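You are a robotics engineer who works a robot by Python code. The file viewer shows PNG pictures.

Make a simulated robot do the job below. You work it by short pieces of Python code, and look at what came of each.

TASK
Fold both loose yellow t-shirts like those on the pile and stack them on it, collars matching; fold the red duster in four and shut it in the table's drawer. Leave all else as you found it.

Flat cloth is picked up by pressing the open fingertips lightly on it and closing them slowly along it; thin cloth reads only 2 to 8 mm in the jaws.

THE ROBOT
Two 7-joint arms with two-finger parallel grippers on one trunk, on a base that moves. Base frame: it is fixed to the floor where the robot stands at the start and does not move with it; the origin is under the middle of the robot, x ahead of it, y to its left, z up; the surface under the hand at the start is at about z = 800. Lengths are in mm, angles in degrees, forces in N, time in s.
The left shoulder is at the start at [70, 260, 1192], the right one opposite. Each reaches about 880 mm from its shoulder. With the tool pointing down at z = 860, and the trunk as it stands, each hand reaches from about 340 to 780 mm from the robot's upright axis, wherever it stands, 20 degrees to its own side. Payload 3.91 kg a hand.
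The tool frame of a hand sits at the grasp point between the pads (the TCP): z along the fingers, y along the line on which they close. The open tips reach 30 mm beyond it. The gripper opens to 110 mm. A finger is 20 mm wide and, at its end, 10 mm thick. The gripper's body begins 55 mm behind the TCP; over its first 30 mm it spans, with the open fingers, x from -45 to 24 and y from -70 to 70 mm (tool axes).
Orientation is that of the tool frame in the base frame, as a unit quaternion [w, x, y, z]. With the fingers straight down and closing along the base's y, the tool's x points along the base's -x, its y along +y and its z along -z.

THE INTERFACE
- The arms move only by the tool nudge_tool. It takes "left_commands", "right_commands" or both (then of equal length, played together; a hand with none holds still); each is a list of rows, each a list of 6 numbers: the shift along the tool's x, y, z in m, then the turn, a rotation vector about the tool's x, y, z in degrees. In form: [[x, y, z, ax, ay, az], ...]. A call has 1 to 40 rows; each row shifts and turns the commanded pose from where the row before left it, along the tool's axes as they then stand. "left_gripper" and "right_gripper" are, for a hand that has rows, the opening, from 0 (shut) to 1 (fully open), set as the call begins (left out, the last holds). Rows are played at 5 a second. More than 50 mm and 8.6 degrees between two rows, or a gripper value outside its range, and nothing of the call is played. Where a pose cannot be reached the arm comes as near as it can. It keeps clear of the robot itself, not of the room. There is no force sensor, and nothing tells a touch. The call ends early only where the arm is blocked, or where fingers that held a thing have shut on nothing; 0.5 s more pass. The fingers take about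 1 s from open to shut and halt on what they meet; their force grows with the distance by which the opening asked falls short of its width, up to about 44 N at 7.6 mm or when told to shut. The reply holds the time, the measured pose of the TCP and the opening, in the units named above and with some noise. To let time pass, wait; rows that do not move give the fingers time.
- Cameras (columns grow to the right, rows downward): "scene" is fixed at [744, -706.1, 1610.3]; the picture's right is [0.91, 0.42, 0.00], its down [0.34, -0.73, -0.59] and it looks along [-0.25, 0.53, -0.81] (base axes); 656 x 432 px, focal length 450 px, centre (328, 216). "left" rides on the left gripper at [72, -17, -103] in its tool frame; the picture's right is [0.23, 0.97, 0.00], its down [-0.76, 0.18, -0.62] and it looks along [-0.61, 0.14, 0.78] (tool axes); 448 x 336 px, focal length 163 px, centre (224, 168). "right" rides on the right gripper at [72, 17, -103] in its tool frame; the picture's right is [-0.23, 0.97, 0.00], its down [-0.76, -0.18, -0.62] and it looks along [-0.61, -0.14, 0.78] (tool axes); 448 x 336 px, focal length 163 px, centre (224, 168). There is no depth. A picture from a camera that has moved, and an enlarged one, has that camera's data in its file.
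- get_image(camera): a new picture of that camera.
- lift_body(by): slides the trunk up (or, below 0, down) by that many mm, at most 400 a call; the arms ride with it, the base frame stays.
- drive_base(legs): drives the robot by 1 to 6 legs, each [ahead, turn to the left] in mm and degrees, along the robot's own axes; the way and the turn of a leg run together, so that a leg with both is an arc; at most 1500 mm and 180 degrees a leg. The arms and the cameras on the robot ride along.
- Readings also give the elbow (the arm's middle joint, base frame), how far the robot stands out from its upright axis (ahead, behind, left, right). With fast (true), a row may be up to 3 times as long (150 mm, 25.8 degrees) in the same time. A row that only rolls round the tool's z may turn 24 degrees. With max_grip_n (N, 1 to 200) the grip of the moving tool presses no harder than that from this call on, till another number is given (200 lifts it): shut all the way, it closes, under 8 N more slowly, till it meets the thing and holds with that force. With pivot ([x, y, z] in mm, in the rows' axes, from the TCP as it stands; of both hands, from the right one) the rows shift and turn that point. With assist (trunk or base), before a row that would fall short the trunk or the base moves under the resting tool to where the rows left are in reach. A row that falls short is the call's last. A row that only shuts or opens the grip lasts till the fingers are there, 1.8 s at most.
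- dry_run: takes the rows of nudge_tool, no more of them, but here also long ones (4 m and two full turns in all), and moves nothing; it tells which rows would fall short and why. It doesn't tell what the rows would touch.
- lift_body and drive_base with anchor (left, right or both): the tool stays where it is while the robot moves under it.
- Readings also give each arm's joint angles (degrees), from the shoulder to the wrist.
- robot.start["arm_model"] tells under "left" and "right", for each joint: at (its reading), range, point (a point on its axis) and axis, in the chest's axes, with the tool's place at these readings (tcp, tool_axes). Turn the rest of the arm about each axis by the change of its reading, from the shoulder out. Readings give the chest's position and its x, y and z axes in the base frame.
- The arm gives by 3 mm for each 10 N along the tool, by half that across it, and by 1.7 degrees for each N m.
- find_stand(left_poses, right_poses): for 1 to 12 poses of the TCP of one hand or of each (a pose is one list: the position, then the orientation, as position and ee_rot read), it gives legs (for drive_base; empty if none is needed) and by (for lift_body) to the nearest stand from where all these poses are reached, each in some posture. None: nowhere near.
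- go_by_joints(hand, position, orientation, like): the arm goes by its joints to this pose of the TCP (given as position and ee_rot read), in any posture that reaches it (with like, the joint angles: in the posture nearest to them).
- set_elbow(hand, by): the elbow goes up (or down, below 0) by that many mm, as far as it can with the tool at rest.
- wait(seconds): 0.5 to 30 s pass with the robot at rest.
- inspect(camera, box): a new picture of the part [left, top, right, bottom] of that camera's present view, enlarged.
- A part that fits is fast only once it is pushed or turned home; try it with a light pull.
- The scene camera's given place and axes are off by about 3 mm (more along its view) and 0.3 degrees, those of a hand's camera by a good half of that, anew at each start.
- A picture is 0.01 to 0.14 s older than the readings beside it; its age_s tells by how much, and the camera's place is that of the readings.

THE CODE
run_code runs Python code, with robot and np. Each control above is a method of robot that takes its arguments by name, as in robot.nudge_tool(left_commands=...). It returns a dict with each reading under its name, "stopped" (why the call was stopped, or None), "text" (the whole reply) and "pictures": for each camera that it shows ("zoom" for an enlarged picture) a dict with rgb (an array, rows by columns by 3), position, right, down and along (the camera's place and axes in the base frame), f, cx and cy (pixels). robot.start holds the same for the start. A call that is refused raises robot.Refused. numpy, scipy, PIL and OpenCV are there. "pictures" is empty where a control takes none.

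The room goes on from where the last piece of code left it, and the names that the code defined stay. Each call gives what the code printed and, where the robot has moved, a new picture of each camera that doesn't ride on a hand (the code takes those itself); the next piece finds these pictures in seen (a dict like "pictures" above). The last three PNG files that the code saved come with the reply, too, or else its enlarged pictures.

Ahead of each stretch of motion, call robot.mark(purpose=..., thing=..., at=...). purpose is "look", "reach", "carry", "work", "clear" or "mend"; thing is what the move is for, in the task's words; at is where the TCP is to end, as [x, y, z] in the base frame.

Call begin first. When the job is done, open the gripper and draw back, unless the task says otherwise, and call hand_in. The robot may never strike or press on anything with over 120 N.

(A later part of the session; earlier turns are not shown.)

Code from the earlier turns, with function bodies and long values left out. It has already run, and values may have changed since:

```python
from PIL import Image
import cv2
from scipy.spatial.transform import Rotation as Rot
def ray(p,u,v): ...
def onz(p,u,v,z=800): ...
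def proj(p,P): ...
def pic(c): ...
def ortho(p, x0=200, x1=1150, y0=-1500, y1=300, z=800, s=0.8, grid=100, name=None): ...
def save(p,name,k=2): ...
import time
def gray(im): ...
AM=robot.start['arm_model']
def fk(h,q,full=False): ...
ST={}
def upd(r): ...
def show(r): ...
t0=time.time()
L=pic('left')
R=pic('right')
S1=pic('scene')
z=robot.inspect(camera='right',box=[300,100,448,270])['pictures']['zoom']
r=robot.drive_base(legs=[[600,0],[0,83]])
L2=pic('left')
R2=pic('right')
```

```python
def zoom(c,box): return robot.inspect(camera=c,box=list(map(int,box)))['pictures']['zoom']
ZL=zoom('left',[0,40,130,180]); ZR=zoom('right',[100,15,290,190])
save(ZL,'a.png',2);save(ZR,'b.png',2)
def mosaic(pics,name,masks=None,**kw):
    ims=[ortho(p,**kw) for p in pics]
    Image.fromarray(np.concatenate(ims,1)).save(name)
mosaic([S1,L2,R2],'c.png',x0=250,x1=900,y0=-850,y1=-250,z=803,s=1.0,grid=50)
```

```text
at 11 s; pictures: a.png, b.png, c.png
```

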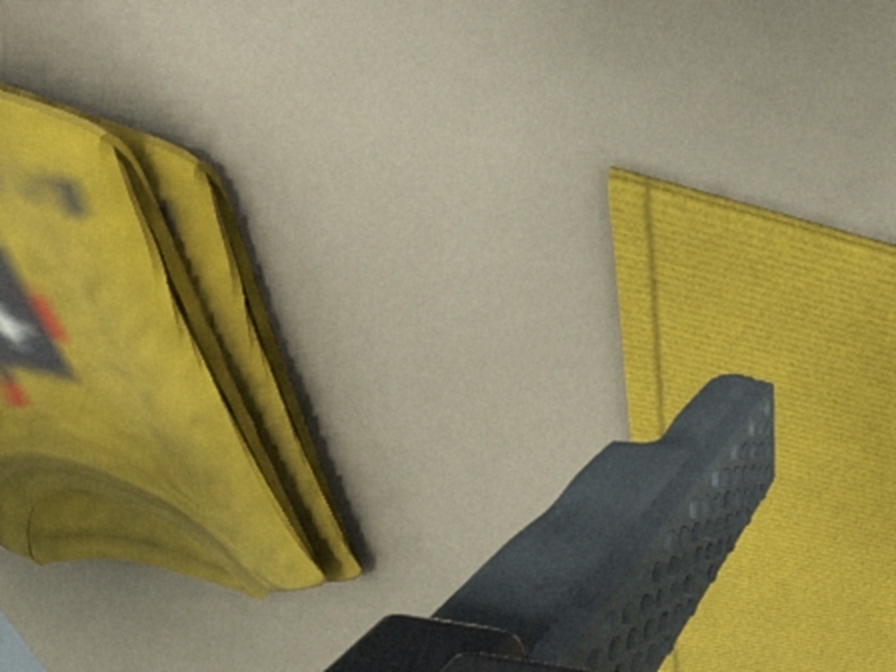

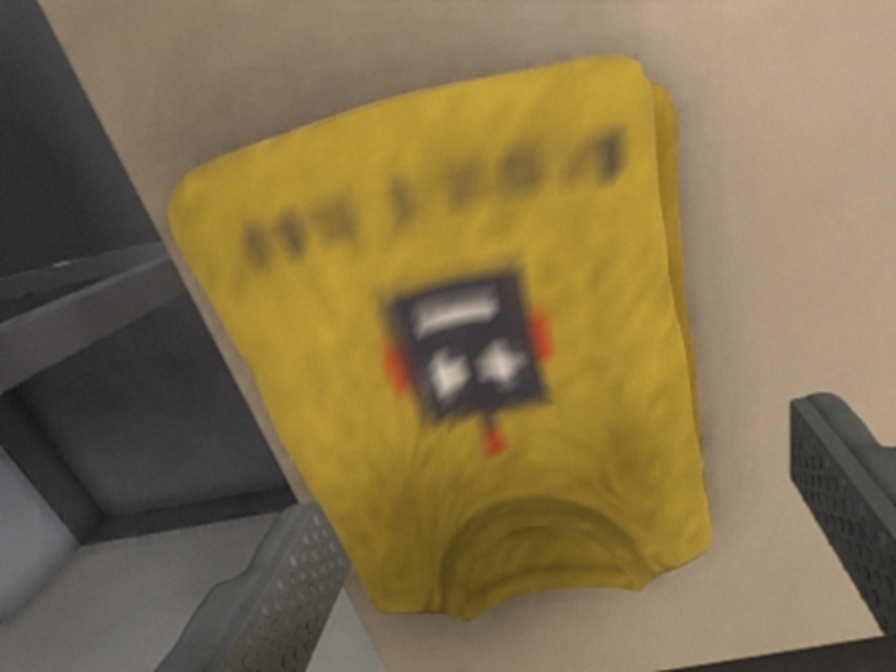

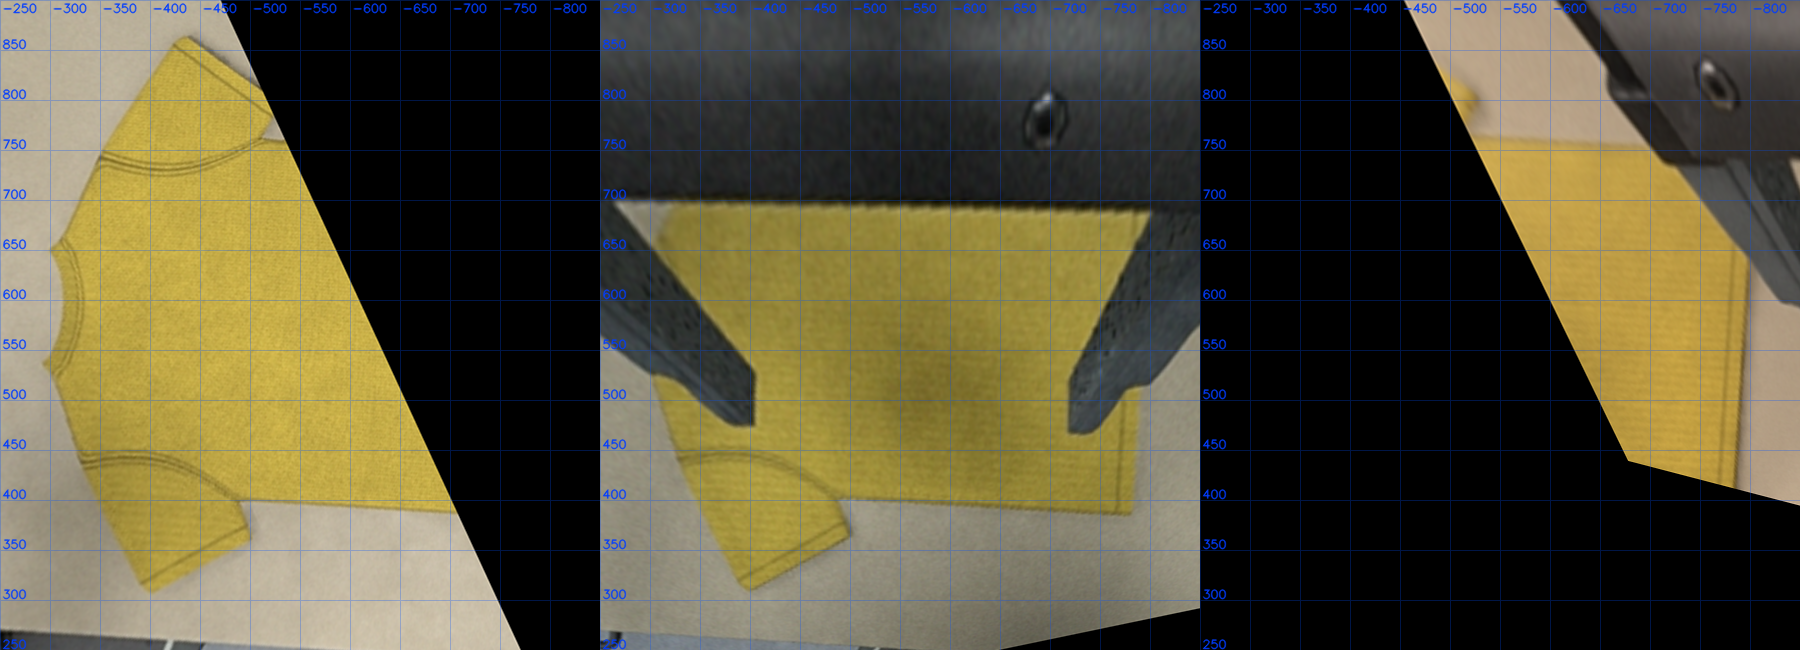

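```python
def tri(*obs):
    A=np.zeros((3,3));b=np.zeros(3)
    for p,u,v in obs:
        d=ray(p,u,v);M=np.eye(3)-np.outer(d,d);A+=M;b+=M@p['position']
    X=np.linalg.solve(A,b)
    e=[np.linalg.norm(np.cross(X-p['position'],ray(p,u,v))) for p,u,v in obs]
    return X.round(1),np.round(e,1)
for n,a,b in [('logo',(78,378),(550,400)),('ant',(14,393),(494,443)),('ear',(47,318),(541,337)),('collar',(262,597),(640,590)),('sh',(325,580),(710,540)),('collar2',(42,563),(466,620)),('foldcorner',(110,132),(640,65))]:
    print(n,tri((ZL,a[0]/2,a[1]/2),(ZR,b[0]/2,b[1]/2)))
print([onz(ZR,u/2,v/2,828).round() for u,v in [(168,205),(400,92),(640,62),(710,540),(378,610),(466,620),(640,590)]])
def Tpose(yaw,tilt=0,tdir=0):
    """tool down; yaw = direction of the tool's x in the base plane; fingers lean by tilt toward direction tdir"""
    a=np.radians(yaw); x=np.array([np.cos(a),np.sin(a),0]); z=np.array([0,0,-1.]); y=np.cross(z,x)
    T=np.stack([x,y,z],1)
    d=np.array([np.cos(np.radians(tdir)),np.sin(np.radians(tdir)),0])
    return Rot.from_rotvec(np.cross(z,d)*np.radians(tilt)).as_matrix()@T
def q2T(q): return Rot.from_quat([q[1],q[2],q[3],q[0]]).as_matrix()
def T2q(T):
    q=Rot.from_matrix(T).as_quat(); return [float(q[3]),float(q[0]),float(q[1]),float(q[2])]
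def cur(h): return np.array(ST[h+'_position'],float), q2T(ST[h+'_ee_rot'])
from scipy.optimize import least_squares
def ik(h,P,T,q0,chest=None,w=0.02):
    if chest is None: c=np.array(ST['chest position']); C=np.array(ST['chest axes']).T
    else: c=np.array(chest[:3],float); C=Rot.from_euler('z',chest[3],degrees=True).as_matrix()
    Pl=C.T@(np.array(P)-c); Tl=C.T@T
    rg=np.array(AM[h]['range']); lo=rg[:,0]+2; hi=rg[:,1]-2
    q0=np.clip(np.array(q0,float),lo+.1,hi-.1)
    def f(q):
        p,t=fk(h,q); return np.r_[p-Pl,Rot.from_matrix(t@Tl.T).as_rotvec()*200,(q-q0)*w]
    s=least_squares(f,q0,bounds=(lo,hi))
    pts=fk(h,s.x,True)[2]
    return s.x.round(0),round(float(np.linalg.norm(s.fun[:6])),1),(C@pts[3]+c).round()
qn=[110,45,-110,90,-55,15,20]
for h,yaw,pts in [('left',87,[(345,-440,0),(500,-450,0),(650,-460,0),(820,-470,30),(520,-450,0)]),('right',-93,[(400,-770,0),(560,-780,0),(735,-790,20)])]:
    for x,y,t in pts:
        print(h,x,y,t,ik(h,[x-30*np.sin(np.radians(t)),y,830],Tpose(yaw,t,0),qn))
```

```text
logo (array([  511.5, -1012.8,   833.2]), array([0.9, 0.9]))
ant (array([  525.3, -1044.9,   833.5]), array([0.8, 0.8]))
ear (array([  482.9, -1008.9,   834.7]), array([1.2, 1.2]))
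collar (array([ 638.7, -992.4,  826.9]), array([0.2, 0.2]))
sh (array([ 612.3, -948.5,  831.2]), array([2., 2.]))
collar2 (array([  638.5, -1101.4,   824.3]), array([1.2, 1.2]))
foldcorner (array([ 403.2, -951. ,  829.4]), array([0.5, 0.5]))
[array([  398., -1139.,   828.]), array([  388., -1036.,   828.]), array([ 402., -951.,  828.]), array([ 612., -949.,  828.]), array([  613., -1149.,   828.]), array([  634., -1100.,   828.]), array([ 638., -992.,  828.])]
left 345 -440 0 (array([  94.,   11., -126.,  141.,  -63.,  -24.,  121.]), 0.0, array([ 499., -295., 1200.]))
left 500 -450 0 (array([  92.,   20., -115.,  111.,  -66.,   -6.,   87.]), 0.0, array([ 489., -237., 1193.]))
left 650 -460 0 (array([  90.,   11., -114.,   69.,  -68.,    8.,   58.]), 0.0, array([ 499., -298., 1180.]))
left 820 -470 30 (array([  84.,    5., -113.,   47.,  -48.,  -10.,   44.]), 0.0, array([ 498., -336., 1143.]))
left 520 -450 0 (array([  92.,   20., -114.,  106.,  -67.,   -5.,   83.]), 0.0, array([ 489., -239., 1192.]))
right 400 -770 0 (array([  93.,   21., -121.,  130.,  -65.,  -16.,  107.]), 0.0, array([ 469., -969., 1198.]))
right 560 -780 0 (array([  92.,   22., -114.,   96.,  -67.,   -1.,   75.]), 0.0, array([ 468., -974., 1189.]))
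right 735 -790 20 (array([  88.,   16., -112.,   67.,  -56.,   -9.,   54.]), 0.0, array([ 476., -941., 1166.]))
at 11 s; pictures: none, as the robot has not moved
```

```python
from scipy.spatial.transform import Slerp
from scipy.interpolate import PchipInterpolator
CMD={}
def sync(h=None):
    for k in ([h] if h else ['left','right']): CMD[k]=cur(k)
sync()
def rows_from(h,poses,start=None):
    P,T=CMD[h] if start is None else start; rows=[]
    for p,t in poses:
        p=np.array(p,float)
        rows.append([float(x) for x in np.r_[T.T@(p-P)/1000,np.degrees(Rot.from_matrix(T.T@t).as_rotvec())]]); P,T=p,t
    return rows
def curve(keys):
    Ps=np.array([k[0] for k in keys],float); Rs=Rot.from_matrix([k[1] for k in keys])
    t=np.arange(len(keys)); f=PchipInterpolator(t,Ps,axis=0); g=Slerp(t,Rs)
    return lambda s:(f(s),g(s).as_matrix())
def plan(left=None,right=None,step=40,ang=8,ease=True):
    """keys are passed together by both hands; returns dense poses"""
    K={h:[CMD[h]]+list(k) for h,k in (('left',left),('right',right)) if k}
    n=len(next(iter(K.values())))-1
    assert all(len(k)-1==n for k in K.values())
    cs={h:curve(k) for h,k in K.items()}
    s=np.linspace(0,n,60*n+1); cost=np.zeros(len(s)-1)
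    for h,c in cs.items():
        P,T=c(s); d=np.linalg.norm(np.diff(P,axis=0),axis=1)/step
        a=np.degrees((Rot.from_matrix(T[:-1]).inv()*Rot.from_matrix(T[1:])).magnitude())/ang
        cost=np.maximum(cost,np.maximum(d,a))
    cum=np.r_[0,np.cumsum(cost+1e-9)]; tot=cum[-1]
    if ease and tot>2.0:
        N=int(np.ceil(tot+1.0)); w=np.ones(N); w[0]=w[-1]=.5
    else:
        N=max(1,int(np.ceil(tot-1e-3))); w=np.ones(N)
    ss=np.interp(np.cumsum(w)/w.sum()*tot,cum,s); ss[-1]=n
    return {h:[c(x) for x in ss] for h,c in cs.items()}
def dry(pl,**kw):
    a={h+'_commands':rows_from(h,p) for h,p in pl.items()}
    N=len(next(iter(a.values())))
    if N>40:
        idx=np.unique(np.linspace(0,N-1,40).round().astype(int))
        a={h+'_commands':rows_from(h,[p[i] for i in idx]) for h,p in pl.items()}
    r=robot.dry_run(**a,**kw); print('dry',N,'rows:',r['text'][:900]); return r
def play(pl,lg=None,rg=None,quiet=False,**kw):
    N=len(next(iter(pl.values()))); r=None
    for i in range(0,N,40):
        a={h+'_commands':rows_from(h,p[i:i+40]) for h,p in pl.items()}
        if i==0:
            if lg is not None: a['left_gripper']=float(lg)/110
            if rg is not None: a['right_gripper']=float(rg)/110
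        r=upd(robot.nudge_tool(**a,**kw))
        for h,p in pl.items(): CMD[h]=(np.array(p[i:i+40][-1][0],float),p[i:i+40][-1][1])
        if r['stopped']:
            print('STOPPED',r['stopped']); print(r['text'][:600]); sync(); break
    if not quiet:
        print('t',r['time'],'rows',N)
        for h in pl:
            P,T=cur(h); print(' ',h,P,'err',(P-CMD[h][0]).round(1),'rot',round(np.degrees(Rot.from_matrix(T.T@CMD[h][1]).magnitude()),1),'w',ST[h+'_grip_width'],'q',np.round(ST[h+'_joint angles']).astype(int).tolist(),'el',ST[h+'_elbow'])
        print('  chest',ST['chest position'])
    return r
def mark(p,t,at): robot.mark(purpose=p,thing=t,at=[float(round(x)) for x in at])
class Frame:
    def __init__(s,O,ang): s.O=np.array(O,float); s.ang=ang; a=np.radians(ang); s.v=np.array([np.cos(a),np.sin(a)]); s.u=np.array([np.sin(a),-np.cos(a)])
    def __call__(s,v,u,z): return np.r_[s.O+v*s.v+u*s.u,z]
    def inv(s,P): d=np.array(P[:2])-s.O; return np.array([d@s.v,d@s.u]).round(1)
F=Frame((594,-296),-3.3)
Tn=Tpose(-93.3,4,-3.3)
gl=F(-246,155,850); gr=F(-170,478,850)
print(gl,gr)
pl=plan(left=[(gl+[0,-15,60],Tpose(-105,3,-3.3)),(gl,Tn)],right=[(gr+[8,-25,55],Tpose(-105,3,-3.3)),(gr,Tn)])
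r=dry(pl)
```

```text
[ 339.48548893 -436.58223094  850.        ] [ 396.76628629 -763.42150376  850.        ]
dry 13 rows: left hand would fall short: row 6, 7, 8, 9, 10 (row 6: the arm would meet the robot's body; short by 20.0 mm and 7.0 degrees; the last pose is in reach with the trunk moved by 50.0 mm; with assist the robot looks for a place from which the rows are in reach)
at 11 s; pictures: scene
```

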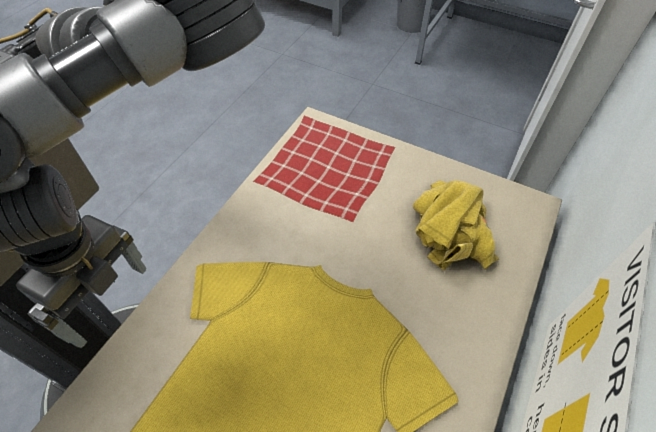

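```python
pl=plan(left=[(gl+[35,-45,70],Tpose(-115,2,-3.3)),(gl,Tn)],right=[(gr+[15,-45,60],Tpose(-115,2,-3.3)),(gr,Tn)])
r=dry(pl)
def flap(Fr,v0,u,vf,sgn,z0,zend,T0,T1,n=8,hk=0.8,short=0):
    # tip path of a grasp at v0 folded about v=vf ; sgn=+1 folds toward +v
    rad=abs(vf-v0); keys=[]
    for i in range(1,n+1):
        a=np.pi*i/n
        v=vf-sgn*rad*np.cos(a)-sgn*short*i/n; z=z0+hk*rad*np.sin(a)+(zend-z0)*i/n
        T=Slerp([0,1],Rot.from_matrix([T0,T1]))(i/n).as_matrix()
        keys.append((Fr(v,u,z)-30*T[:,2],T))
    return keys
Te=Tpose(-93.3,35,176.7)
kl=flap(F,-228,155,-98,1,800,812,Tn,Te); kr=flap(F,-150,478,-98,1,800,812,Tn,Te)
pl2=plan(left=[(gl+[35,-45,70],Tpose(-115,2,-3.3)),(gl,Tn),(gl-[0,0,20],Tn)]+kl,right=[(gr+[15,-45,60],Tpose(-115,2,-3.3)),(gr,Tn),(gr-[0,0,20],Tn)]+kr)
r=dry(pl2)
```

```text
dry 13 rows: left hand would fall short: row 13 (row 13: joint 3, 4 at its end (1 is at the shoulder); short by 13.0 mm and 4.0 degrees; the last pose is in reach with the trunk moved by 50.0 mm; with assist the robot looks for a place from which the rows are in reach)
dry 23 rows: left hand would fall short: row 11, 21, 22, 23 (row 11: joint 3, 4 at its end (1 is at the shoulder); short by 10.0 mm and 2.0 degrees; the last pose is in reach with the trunk moved by 50.0 mm; with assist the robot looks for a place from which the rows are in reach)
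at 11 s; pictures: scene
```

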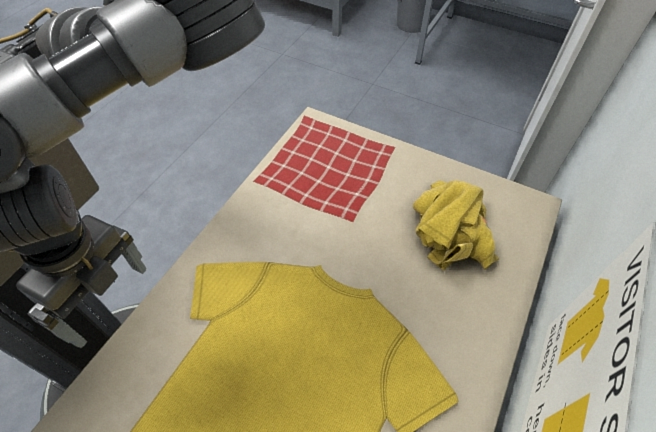

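```python
ql=[92,20,-115,111,-66,-6,-90]; qr=[92,20,-115,111,-66,-6,80]
for dz in [0,60,120]:
    ch=[45,-591,1192+dz,-1.3]
    print('dz',dz)
    print(' L grasp',ik('left',gl-[0,0,20],Tn,ql,ch))
    for t in [20,30,40]:
        T=Tpose(-93.3,t,176.7)
        print(' end',t,ik('left',F(35,155,812)-30*T[:,2],T,ql,ch),ik('right',F(-45,478,812)-30*T[:,2],T,qr,ch))
    ch=[135,-591,1192+dz,-1.3]
    T=Tpose(-93.3,4,176.7)
    print(' far',ik('left',F(246,155,830),T,ql,ch),ik('right',F(170,478,830),T,qr,ch))
```

```text
dz 0
 L grasp (array([ 104.,   -3., -145.,  142.,  -41.,  -31.,  -58.]), 4.4, array([ 492., -377., 1260.]))
 end 20 (array([  96.,   -2., -144.,   56.,  -55.,   51., -121.]), 0.0, array([ 498., -374., 1207.])) (array([  92.,   17., -116.,   84.,  -72.,   23.,   69.]), 0.0, array([ 478., -942., 1191.]))
 end 30 (array([  89.,   -7., -145.,   37.,  -73.,   61., -141.]), 19.4, array([ 492., -406., 1162.])) (array([  92.,   10., -123.,   71.,  -75.,   39.,   59.]), 0.0, array([ 485., -901., 1186.]))
 end 40 (array([  89.,   -6., -145.,   39.,  -73.,   64., -140.]), 49.3, array([ 494., -398., 1162.])) (array([  93.,   -1., -145.,   58.,  -66.,   64.,   53.]), 0.1, array([ 488., -838., 1184.]))
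 far (array([  86.,   -9., -145.,   24.,  -57.,   48., -133.]), 11.1, array([ 577., -419., 1143.])) (array([  93.,   11., -122.,   66.,  -64.,   18.,   60.]), 0.0, array([ 574., -909., 1194.]))
dz 60
 L grasp (array([  81.,   12., -125.,  135.,  -71.,  -36.,  -61.]), 0.0, array([ 489., -285., 1173.]))
 end 20 (array([  87.,   -5., -145.,   44.,  -57.,   50., -126.]), 0.1, array([ 493., -391., 1206.])) (array([  86.,   14., -119.,   78.,  -68.,   21.,   66.]), 0.0, array([ 479., -928., 1211.]))
 end 30 (array([  83.,   -7., -145.,   33.,  -68.,   57., -138.]), 26.0, array([ 486., -407., 1179.])) (array([  86.,    7., -129.,   64.,  -68.,   39.,   57.]), 0.0, array([ 485., -881., 1207.]))
 end 40 (array([  83.,   -6., -145.,   35.,  -68.,   61., -138.]), 55.9, array([ 488., -399., 1180.])) (array([  81.,   -5., -145.,   41.,  -77.,   63.,   39.]), 3.2, array([ 477., -811., 1170.]))
 far (array([  80.,   -9., -145.,   21.,  -51.,   44., -131.]), 19.4, array([ 569., -418., 1162.])) (array([  87.,    9., -126.,   60.,  -58.,   18.,   58.]), 0.0, array([ 574., -893., 1212.]))
dz 120
 L grasp (array([  72.,   15., -126.,  125.,  -66.,  -41.,  -74.]), 0.0, array([ 470., -264., 1179.]))
 end 20 (array([  76.,   -9., -145.,   27.,  -62.,   50., -135.]), 6.7, array([ 473., -414., 1196.])) (array([  80.,   11., -123.,   69.,  -63.,   20.,   62.]), 0.0, array([ 476., -908., 1231.]))
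 end 30 (array([  76.,   -7., -145.,   28.,  -62.,   54., -136.]), 36.3, array([ 475., -407., 1198.])) (array([  81.,    2., -139.,   55.,  -59.,   44.,   58.]), 0.0, array([ 479., -853., 1227.]))
 end 40 (array([  76.,   -6., -145.,   30.,  -62.,   57., -135.]), 66.1, array([ 477., -399., 1200.])) (array([  75.,   -5., -145.,   35.,  -70.,   60.,   42.]), 14.3, array([ 465., -809., 1188.]))
 far (array([  74.,   -9., -145.,   18.,  -45.,   39., -129.]), 31.7, array([ 558., -415., 1183.])) (array([  80.,    5., -132.,   50.,  -52.,   21.,   57.]), 0.0, array([ 569., -868., 1228.]))
at 11 s; pictures: none, as the robot has not moved
```

```python
mark('reach','flat yellow t-shirt, near side',gl)
r=robot.lift_body(by=60); upd(r); sync()
pl=plan(left=[(gl+[35,-45,80],Tpose(-115,2,-3.3)),(gl,Tn)],right=[(gr+[15,-45,70],Tpose(-115,2,-3.3)),(gr,Tn)])
r=dry(pl)
if 'short' not in r['text']:
    play(pl,lg=44,rg=44)
    L=pic('left');R=pic('right');save(L,'a.png');save(R,'b.png')
```

```text
dry 13 rows: every row is in reach
t 15.6 rows 13
  left [ 339.  -436.4  850.1] err [-0.5  0.2  0.1] rot 0.3 w 44.3 q [86, 10, -128, 139, -68, -35, -57] el [497.0, -301.0, 1204.0]
  right [ 396.2 -763.5  850.2] err [-0.6 -0.1  0.2] rot 0.1 w 44.0 q [90, 16, -128, 128, -60, -26, 109] el [477.0, -941.0, 1235.0]
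  chest [44.8, -591.2, 1251.2]
at 16 s; pictures: scene, a.png, b.png
```

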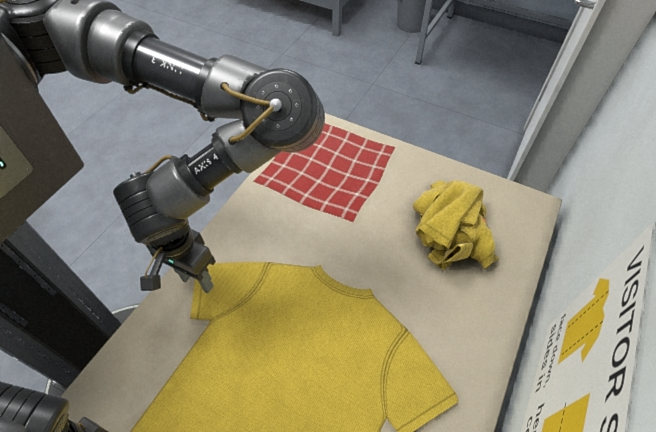

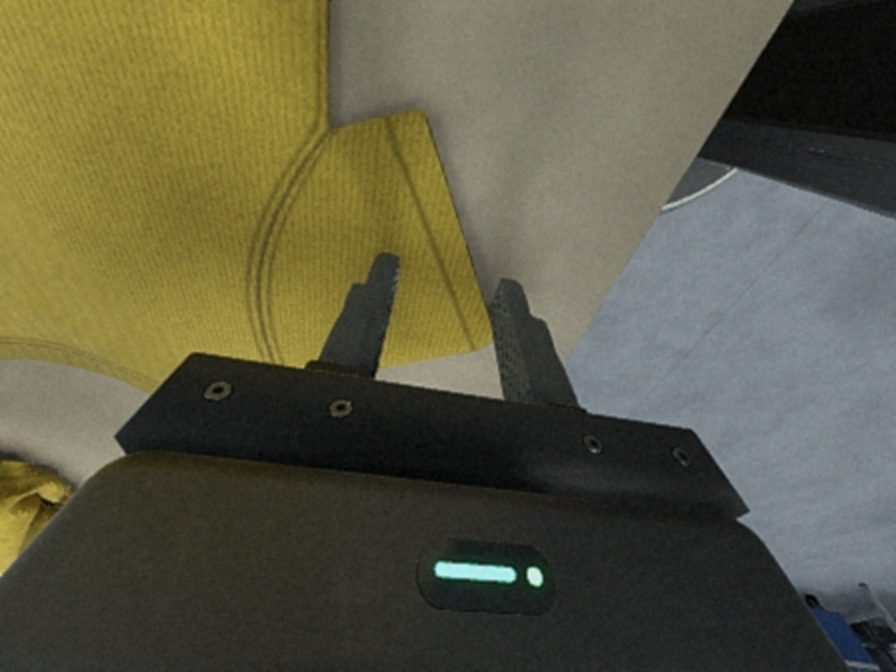

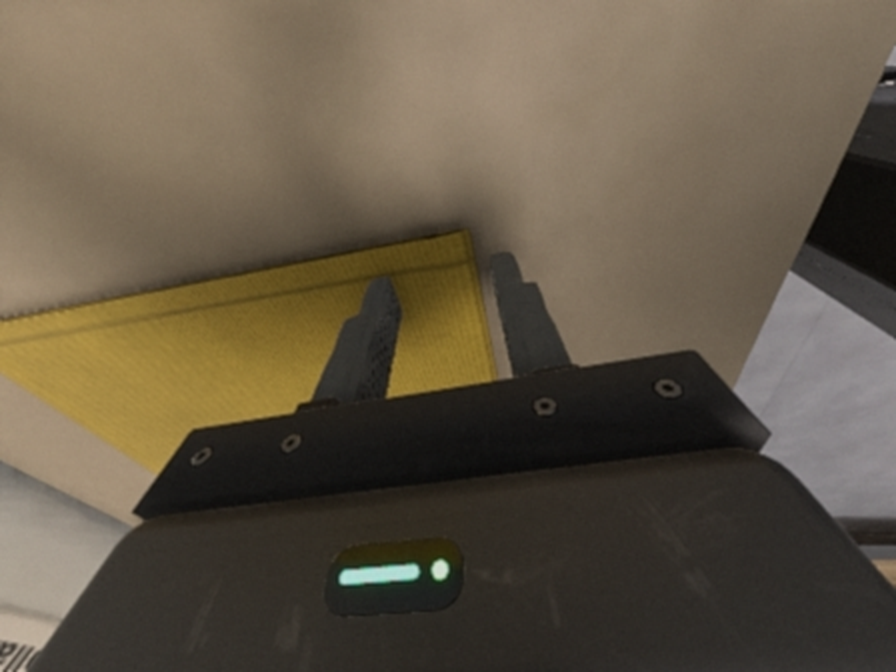

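```python
def foot(im,P,T,w,x1,y1,s,col=(255,0,0)):
    for sg in (-1,1):
        c=[P+30*T[:,2]+a*T[:,0]+sg*(w/2+b)*T[:,1] for a,b in [(-10,0),(10,0),(10,10),(-10,10)]]
        pts=np.array([[(y1-p[1])*s,(x1-p[0])*s] for p in c]).round().astype(np.int32)
        cv2.polylines(im,[pts],True,col,1,cv2.LINE_AA)
    return im
def local(p,P,T=None,w=44,z=802,half=90,s=3,grid=20):
    x0=int(P[0]-half);y0=int(P[1]-half)
    im=ortho(p,x0=x0,x1=x0+2*half,y0=y0,y1=y0+2*half,z=z,s=s,grid=grid)
    if T is not None: foot(im,np.array(P,float),T,w,x0+2*half,y0+2*half,s)
    return im
def cat(ims,name): Image.fromarray(np.concatenate(ims,1)).save(name)
cat([local(L,gl,Tn),local(R,gr,Tn)],'a.png')
mark('reach','flat yellow t-shirt, near side',[gl[0],gl[1],831])
def at(P,z): return np.array([P[0],P[1],z],float)
r=play(plan(left=[(at(gl,833),Tn)],right=[(at(gr,833),Tn)],step=9))
r=play(plan(left=[(at(gl,831),Tn)],right=[(at(gr,831),Tn)],step=9))
```

```text
t 16.5 rows 2
  left [ 339.  -435.9  833.4] err [-0.5  0.7  0.4] rot 0.3 w 44.3 q [83, 11, -128, 136, -67, -37, -60] el [493.0, -295.0, 1187.0]
  right [ 396.4 -763.3  832.8] err [-0.4  0.1 -0.2] rot 0.1 w 44.0 q [86, 17, -125, 126, -62, -28, 106] el [472.0, -950.0, 1208.0]
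  chest [44.6, -591.0, 1252.5]
t 17.1 rows 1
  left [ 338.9 -436.1  832.3] err [-0.6  0.5  1.3] rot 0.2 w 44.0 q [83, 11, -129, 136, -68, -37, -60] el [493.0, -295.0, 1186.0]
  right [ 396.6 -763.2  832.2] err [-0.2  0.2  1.2] rot 0.1 w 44.0 q [86, 17, -125, 126, -62, -28, 106] el [472.0, -950.0, 1208.0]
  chest [44.6, -590.9, 1252.6]
at 17 s; pictures: scene, a.png
```

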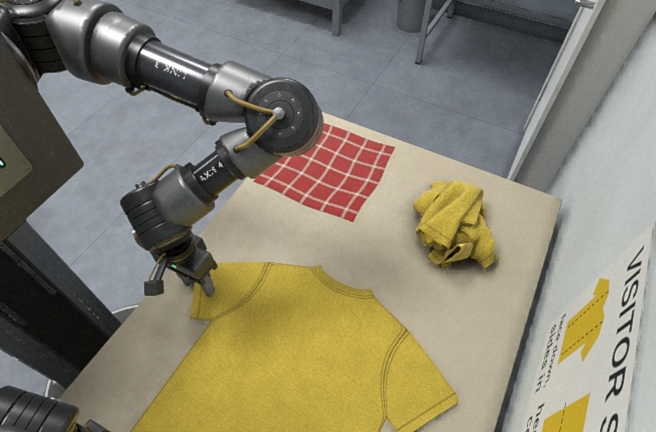

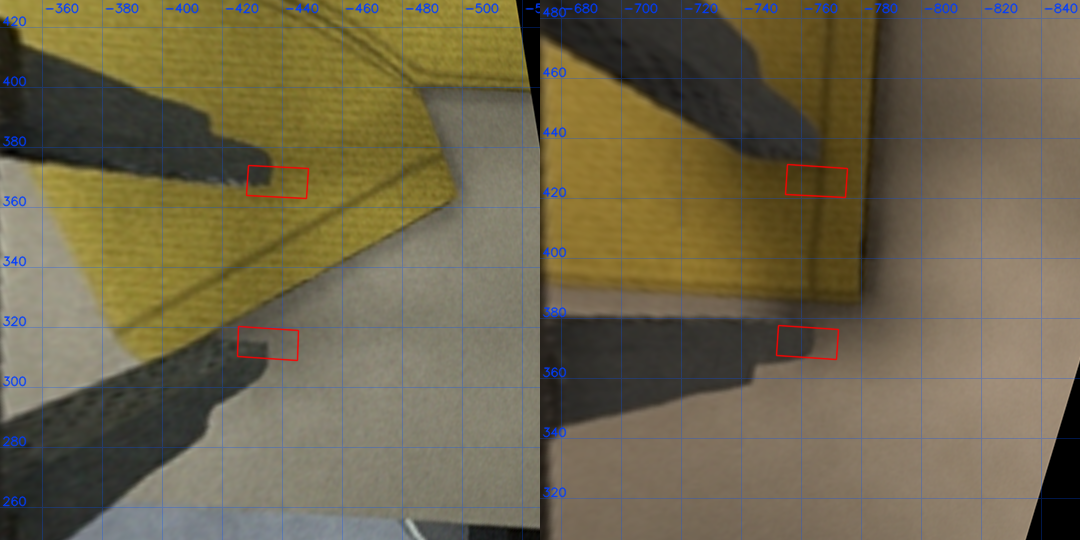

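```python
mark('work','flat yellow t-shirt, pinch near side',F(-228,155,830))
def pinch_rows(P,T,d,dz,n=5):
    # d: horizontal shift while closing
    return [(P+np.r_[d*s,dz*s],T) for s in [0.15,0.4,0.65,0.9,1.0,1.0]]
pl={h:pinch_rows(CMD[h][0],CMD[h][1],F.v*17,-1.3) for h in ['left','right']}
r=play(pl,lg=0,rg=0,max_grip_n=7); print(r['text'][:200])
ZL=zoom('left',[150,80,300,200]);ZR=zoom('right',[150,80,300,200]);save(ZL,'a.png');save(ZR,'b.png')
```

```text
t 20.8 rows 6
  left [ 356.5 -437.4  831.8] err [0.  0.2 2.1] rot 0.3 w 3.8 q [83, 13, -127, 133, -66, -34, -66] el [492.0, -280.0, 1190.0]
  right [ 413.8 -763.8  831.9] err [0.1 0.6 2.2] rot 0.4 w 4.3 q [86, 18, -124, 123, -62, -26, 102] el [471.0, -955.0, 1210.0]
  chest [44.1, -590.8, 1252.5]
time: 20.8
left_position: [356.5, -437.4, 831.8]
left_ee_rot: [0.025, -0.687, 0.726, -0.027]
left_grip_width: 3.8
left_joint angles: [83.3, 13.2, -127.0, 133.2, -66.2, -34.3, -65.6]
left_elbow: [492.0
at 21 s; pictures: scene, a.png, b.png
```

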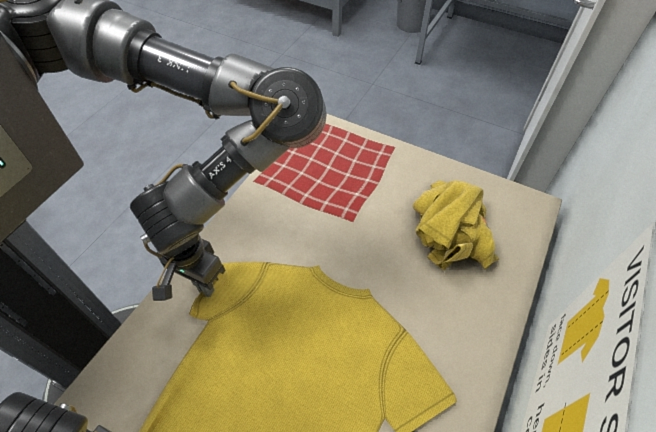

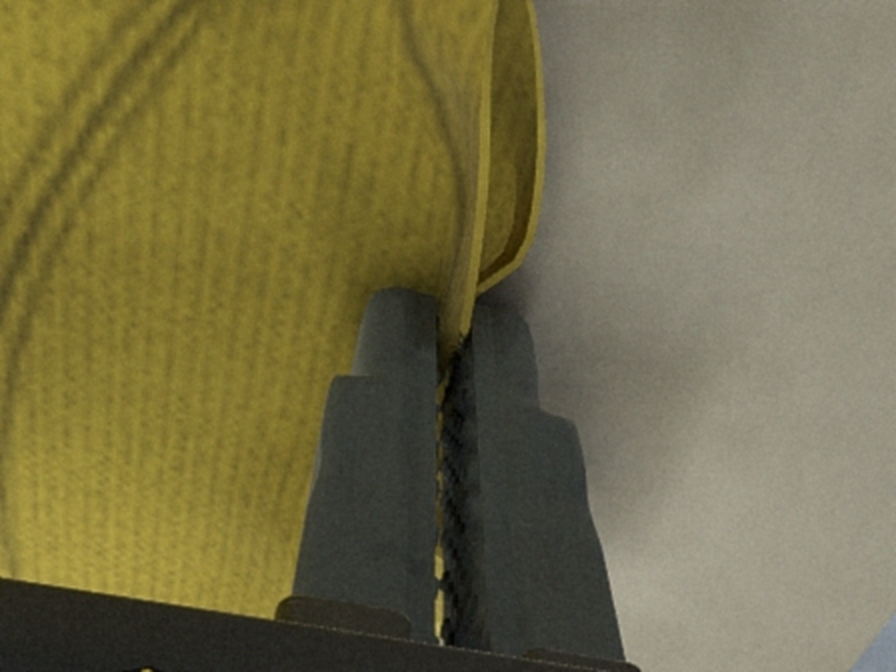

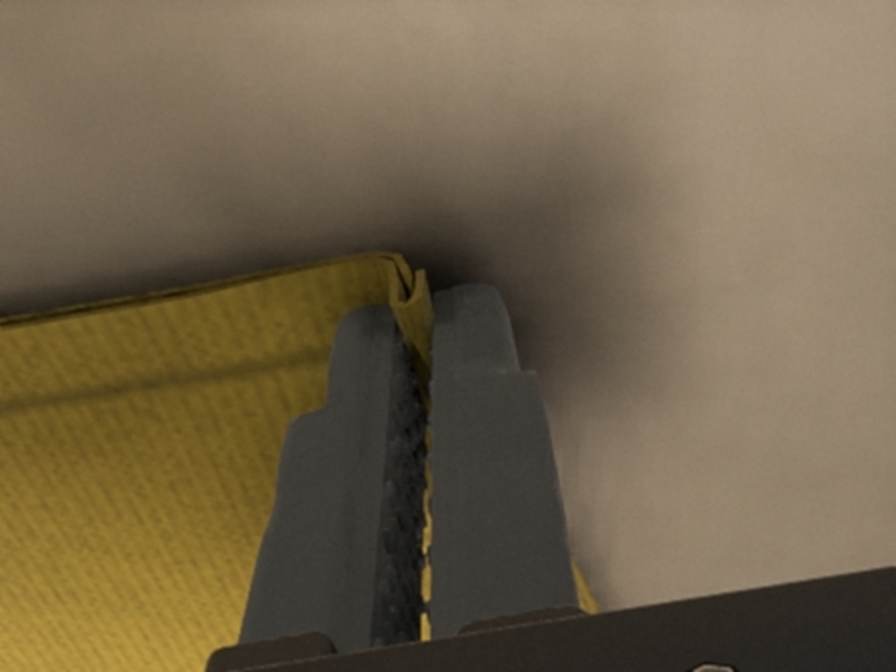

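```python
def tip(h): P,T=CMD[h]; return P+30*T[:,2]
print(F.inv(tip('left')),F.inv(tip('right')))
def arc(Fr,h,vf,vend,zend,T1,hk=0.75,n=8,uend=None):
    v0,u0=Fr.inv(tip(h)); T0=CMD[h][1]; z0=max(tip(h)[2],802); keys=[]
    if uend is None: uend=u0
    vm=(v0+vend)/2; rad=(vend-v0)/2
    for i in range(1,n+1):
        a=np.pi*i/n; s=(1-np.cos(a))/2
        T=Slerp([0,1],Rot.from_matrix([T0,T1]))(i/n).as_matrix()
        z=z0+hk*abs(rad)*np.sin(a)**1.3+(zend-z0)*s
        keys.append((Fr(v0+2*rad*s,u0+(uend-u0)*s,z)-30*T[:,2],T))
    return keys
kl=arc(F,'left',-98,20,814,Tpose(-93.3,15,176.7)); kr=arc(F,'right',-98,-55,813,Tpose(-93.3,25,176.7),hk=0.8)
pl=plan(left=kl,right=kr,step=22,ang=5)
r=dry(pl)
if 'short' not in r['text']:
    mark('work','flat yellow t-shirt, fold near side in',kl[-1][0])
    t0=time.time(); play(pl,max_grip_n=15); print(time.time()-t0)
    L=pic('left');R=pic('right');S=pic('scene');save(L,'a.png');save(R,'b.png');ortho(S,x0=250,x1=900,y0=-850,y1=-250,z=805,s=1.3,grid=50,name='c.png')
```

```text
[-226.9  155. ] [-150.9  478. ]
dry 17 rows: every row is in reach
t 24.8 rows 17
  left [ 612.5 -451.7  844.2] err [-0.3  0.6  1.2] rot 0.2 w 3.5 q [88, 4, -129, 60, -62, 30, -123] el [500.0, -338.0, 1223.0]
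  right [ 523.5 -770.   841.2] err [-0.7  0.8  1. ] rot 0.3 w 4.1 q [87, 12, -124, 75, -66, 28, 65] el [481.0, -914.0, 1218.0]
  chest [44.4, -590.9, 1253.1]
54.45953345298767
at 25 s; pictures: scene, a.png, b.png, c.png
```

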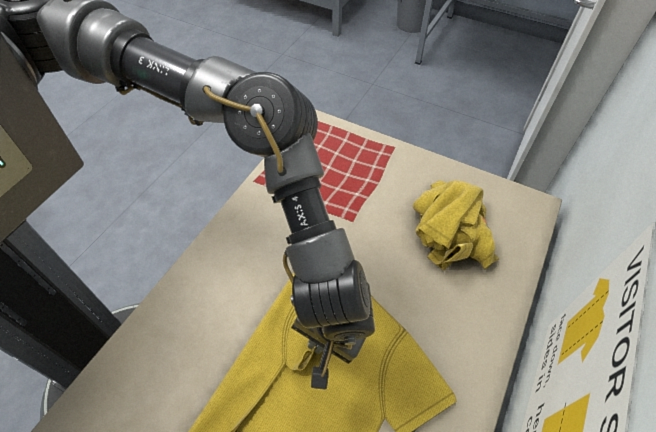

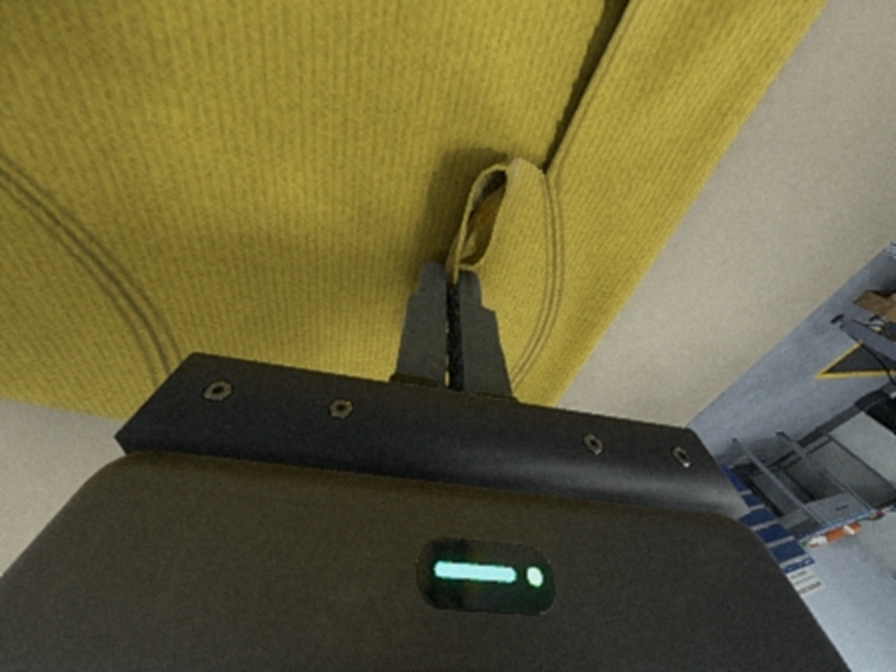

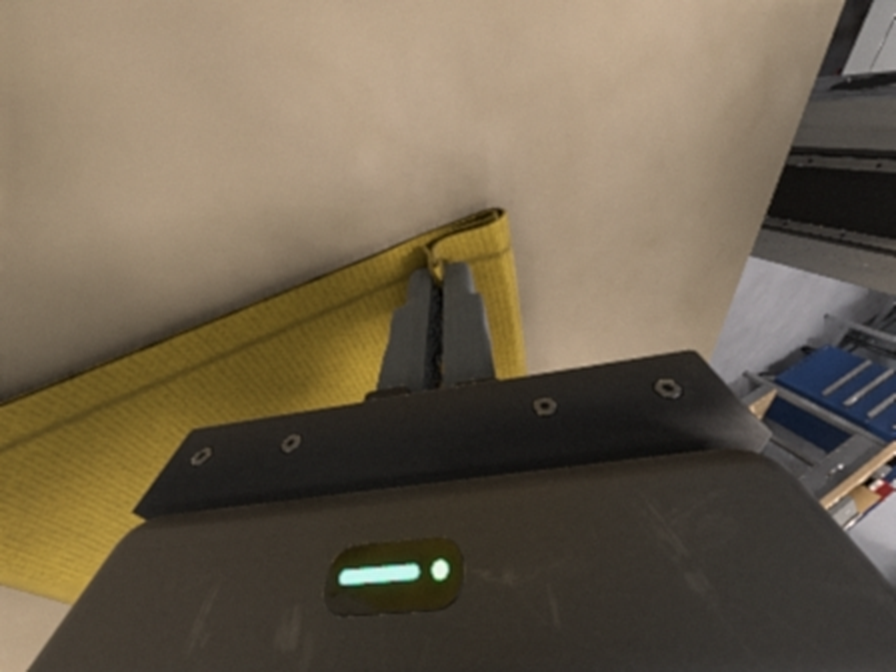

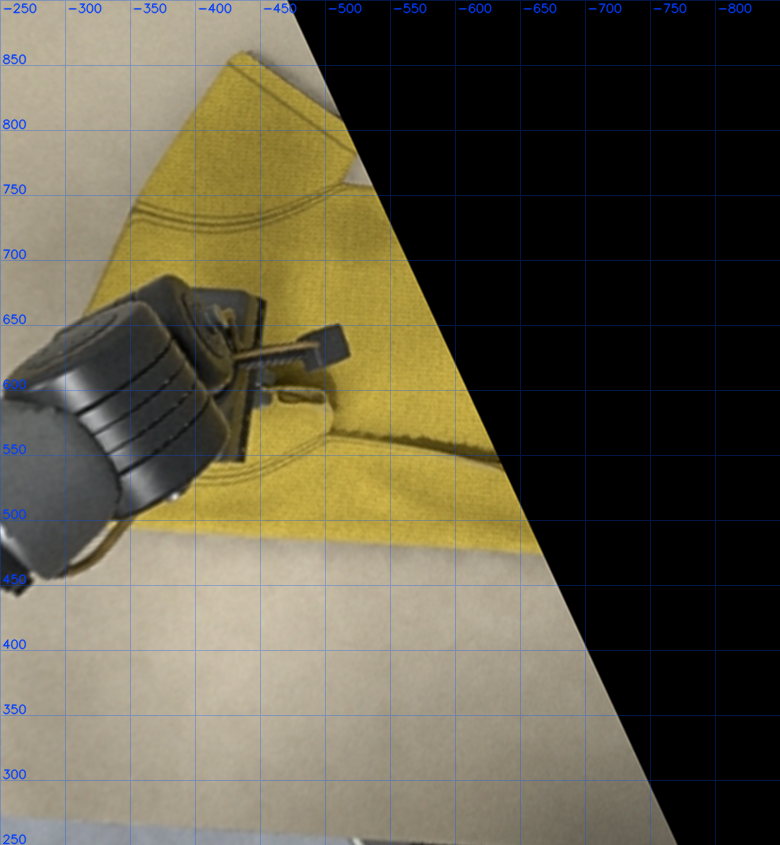

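```python
mark('clear','flat yellow t-shirt',CMD['left'][0]+[40,0,30])
pl={h:[(CMD[h][0]+np.r_[F.v*3,2],CMD[h][1]),(CMD[h][0]+np.r_[F.v*8,3],CMD[h][1])] for h in ['left','right']}
play(pl,lg=26,rg=26,max_grip_n=200)
ZL=zoom('left',[150,60,300,200]);ZR=zoom('right',[150,80,300,200]);save(ZL,'a.png');save(ZR,'b.png')
```

```text
t 25.8 rows 2
  left [ 620.2 -452.   846.7] err [-0.6  0.8  0.7] rot 0.1 w 25.7 q [88, 3, -130, 57, -62, 32, -124] el [500.0, -345.0, 1223.0]
  right [ 532.4 -770.6  843.9] err [0.2 0.6 0.7] rot 0.2 w 25.9 q [88, 10, -125, 72, -66, 31, 63] el [482.0, -906.0, 1219.0]
  chest [44.8, -591.1, 1253.1]
at 26 s; pictures: scene, a.png, b.png
```

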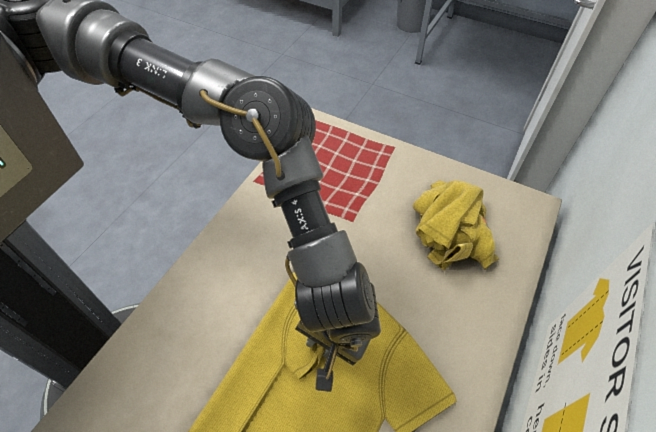

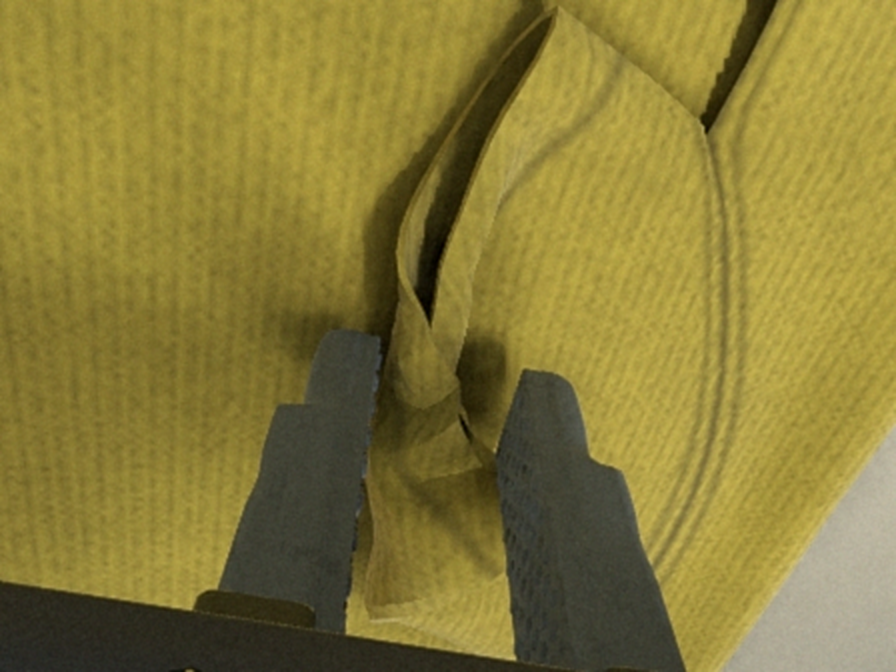

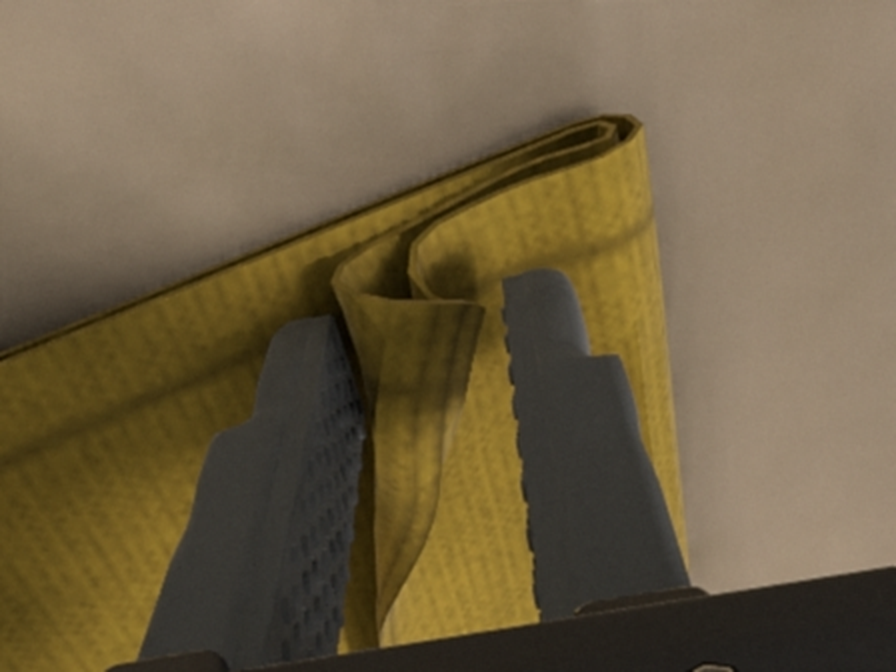

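```python
Tv=Tpose(-93.3); Tf=Tpose(-93.3,4,176.7)
def tp(Fr,v,u,z,T): return (Fr(v,u,z)-30*T[:,2],T)
vl=F.inv(tip('left'))[0]; vr=F.inv(tip('right'))[0]
kl=[tp(F,vl+22,155,815,Tpose(-93.3,6,176.7)),tp(F,vl+55,155,815,Tv),tp(F,vl+85,155,860,Tv)]
kr=[tp(F,vr+22,478,815,Tpose(-93.3,12,176.7)),tp(F,vr+55,478,814,Tf),tp(F,vr+100,478,860,Tv)]
pl=plan(left=kl,right=kr,step=22,ang=6)
r=dry(pl)
if 'short' not in r['text']:
    mark('clear','flat yellow t-shirt',kl[-1][0])
    play(pl)
    L=pic('left');R=pic('right');S=pic('scene');save(L,'a.png');save(R,'b.png')
    z=zoom('scene',[0,100,200,432]); save(z,'c.png',1.5); Zc=z
```

```text
dry 8 rows: every row is in reach
t 27.9 rows 8
  left [ 697.3 -455.8  890.1] err [-0.6  1.4  0.1] rot 0.0 w 25.7 q [93, 3, -130, 54, -58, 24, -124] el [501.0, -345.0, 1251.0]
  right [ 619.8 -775.9  891.1] err [0.4 0.4 1.1] rot 0.1 w 25.9 q [96, 14, -124, 80, -59, 10, 69] el [479.0, -930.0, 1271.0]
  chest [44.9, -591.1, 1251.9]
at 28 s; pictures: scene, a.png, b.png, c.png
```

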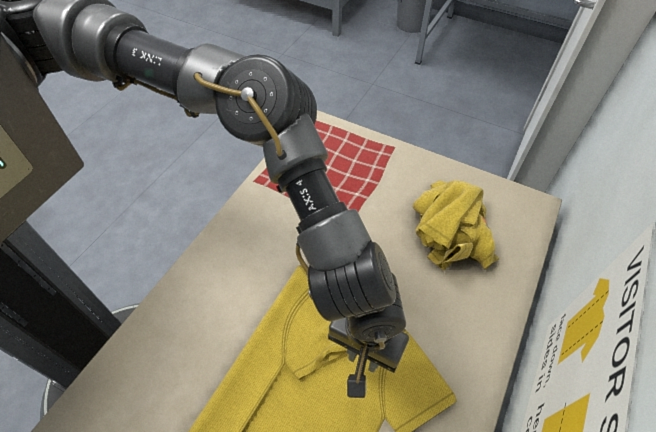

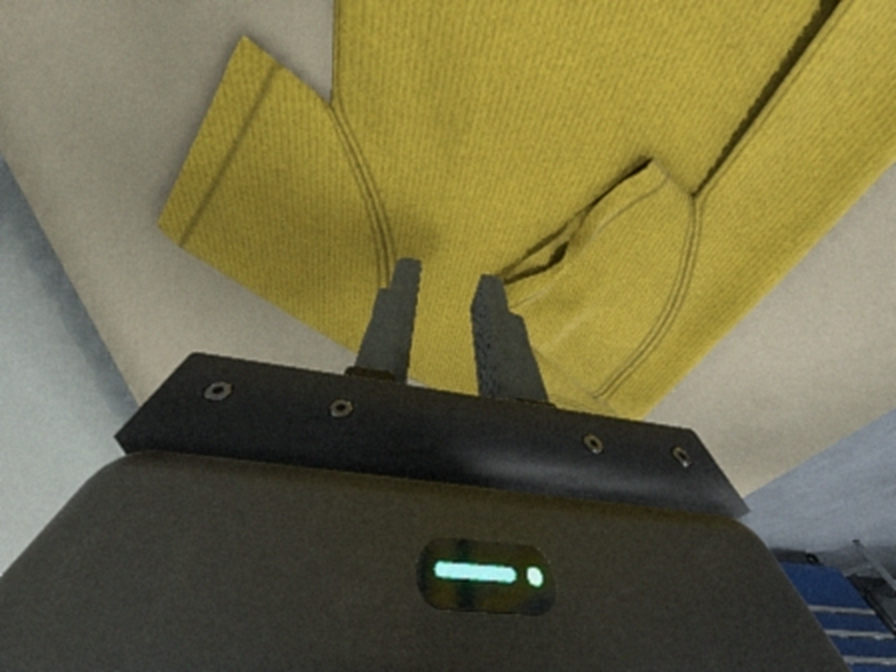

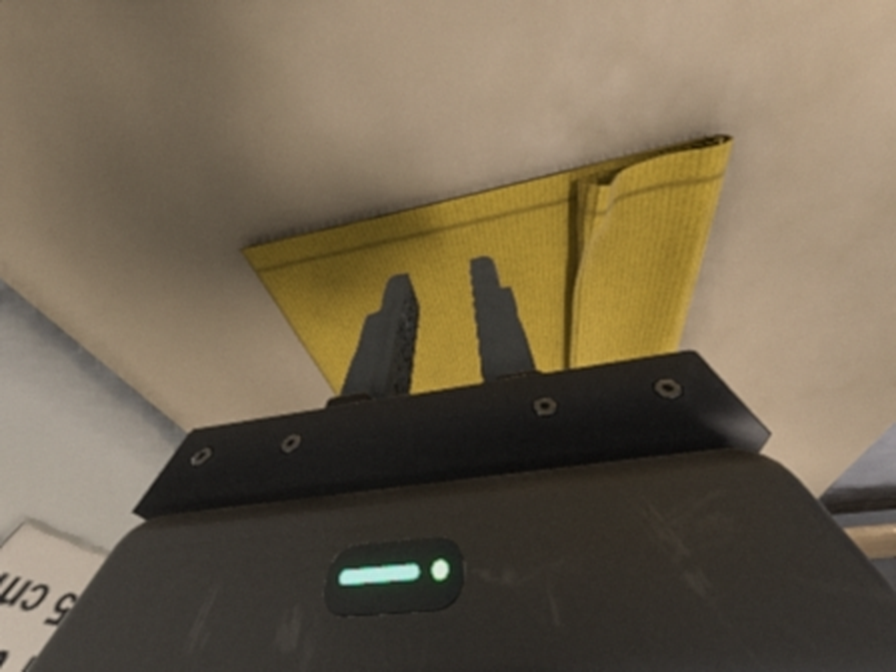

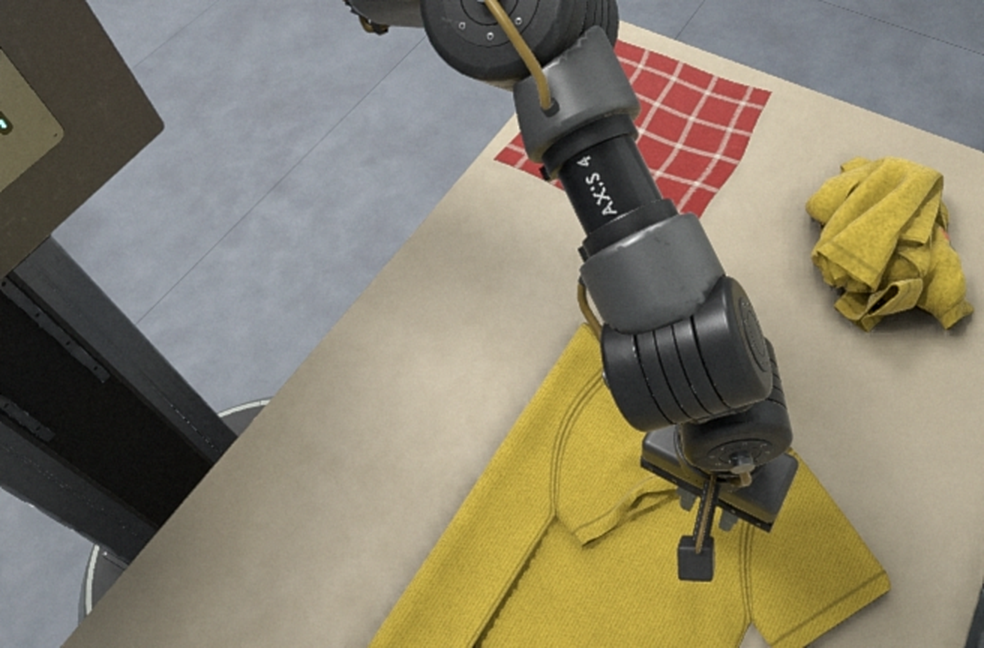

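```python
def az(p,u,v):
    d=ray(p,u,v); return d[1]/d[0]
o=Zc['position']
sl=[az(Zc,52/1.5,235/1.5),az(Zc,238/1.5,440/1.5),az(Zc,0,487/1.5),az(Zc,130/1.5,567/1.5)]
print(sl)
for x in [-50,0,50,100,150]: print(x,[round(o[1]+s*(x-o[0])) for s in sl])
# chest corner (lower left front)
for x in [150,180,210]:
    d=ray(Zc,163/1.5,128/1.5); print('chest corner',(o+d*(x-o[0])/d[0]).round())
mosaic([L,R],'a.png',x0=420,x1=900,y0=-860,y1=-300,z=803,s=1.6,grid=50)
print('far cuff',[F.inv(onz(L,u/2,v/2,803)) for u,v in [(245,36),(159,226),(332,103)]])
print('hem',[F.inv(onz(R,u/2,v/2,803)) for u,v in [(242,249),(732,137),(580,180)]])
```

```text
[np.float64(-0.28945968690910495), np.float64(-0.28254628430572626), np.float64(-0.01364968731457465), np.float64(-0.009662500731613717)]
-50 [-476, -482, -695, -698]
0 [-491, -496, -696, -699]
50 [-505, -510, -697, -699]
100 [-520, -524, -697, -700]
150 [-534, -538, -698, -700]
chest corner [ 150. -409. 1043.]
chest corner [ 180. -424. 1072.]
chest corner [ 210. -439. 1100.]
far cuff [array([217.6, 219.1]), array([279.4, 120.1]), array([180.9, 203.6])]
hem [array([180.2, 498.5]), array([-98.7, 495.5]), array([-23.9, 492.1])]
at 28 s; pictures: a.png
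```

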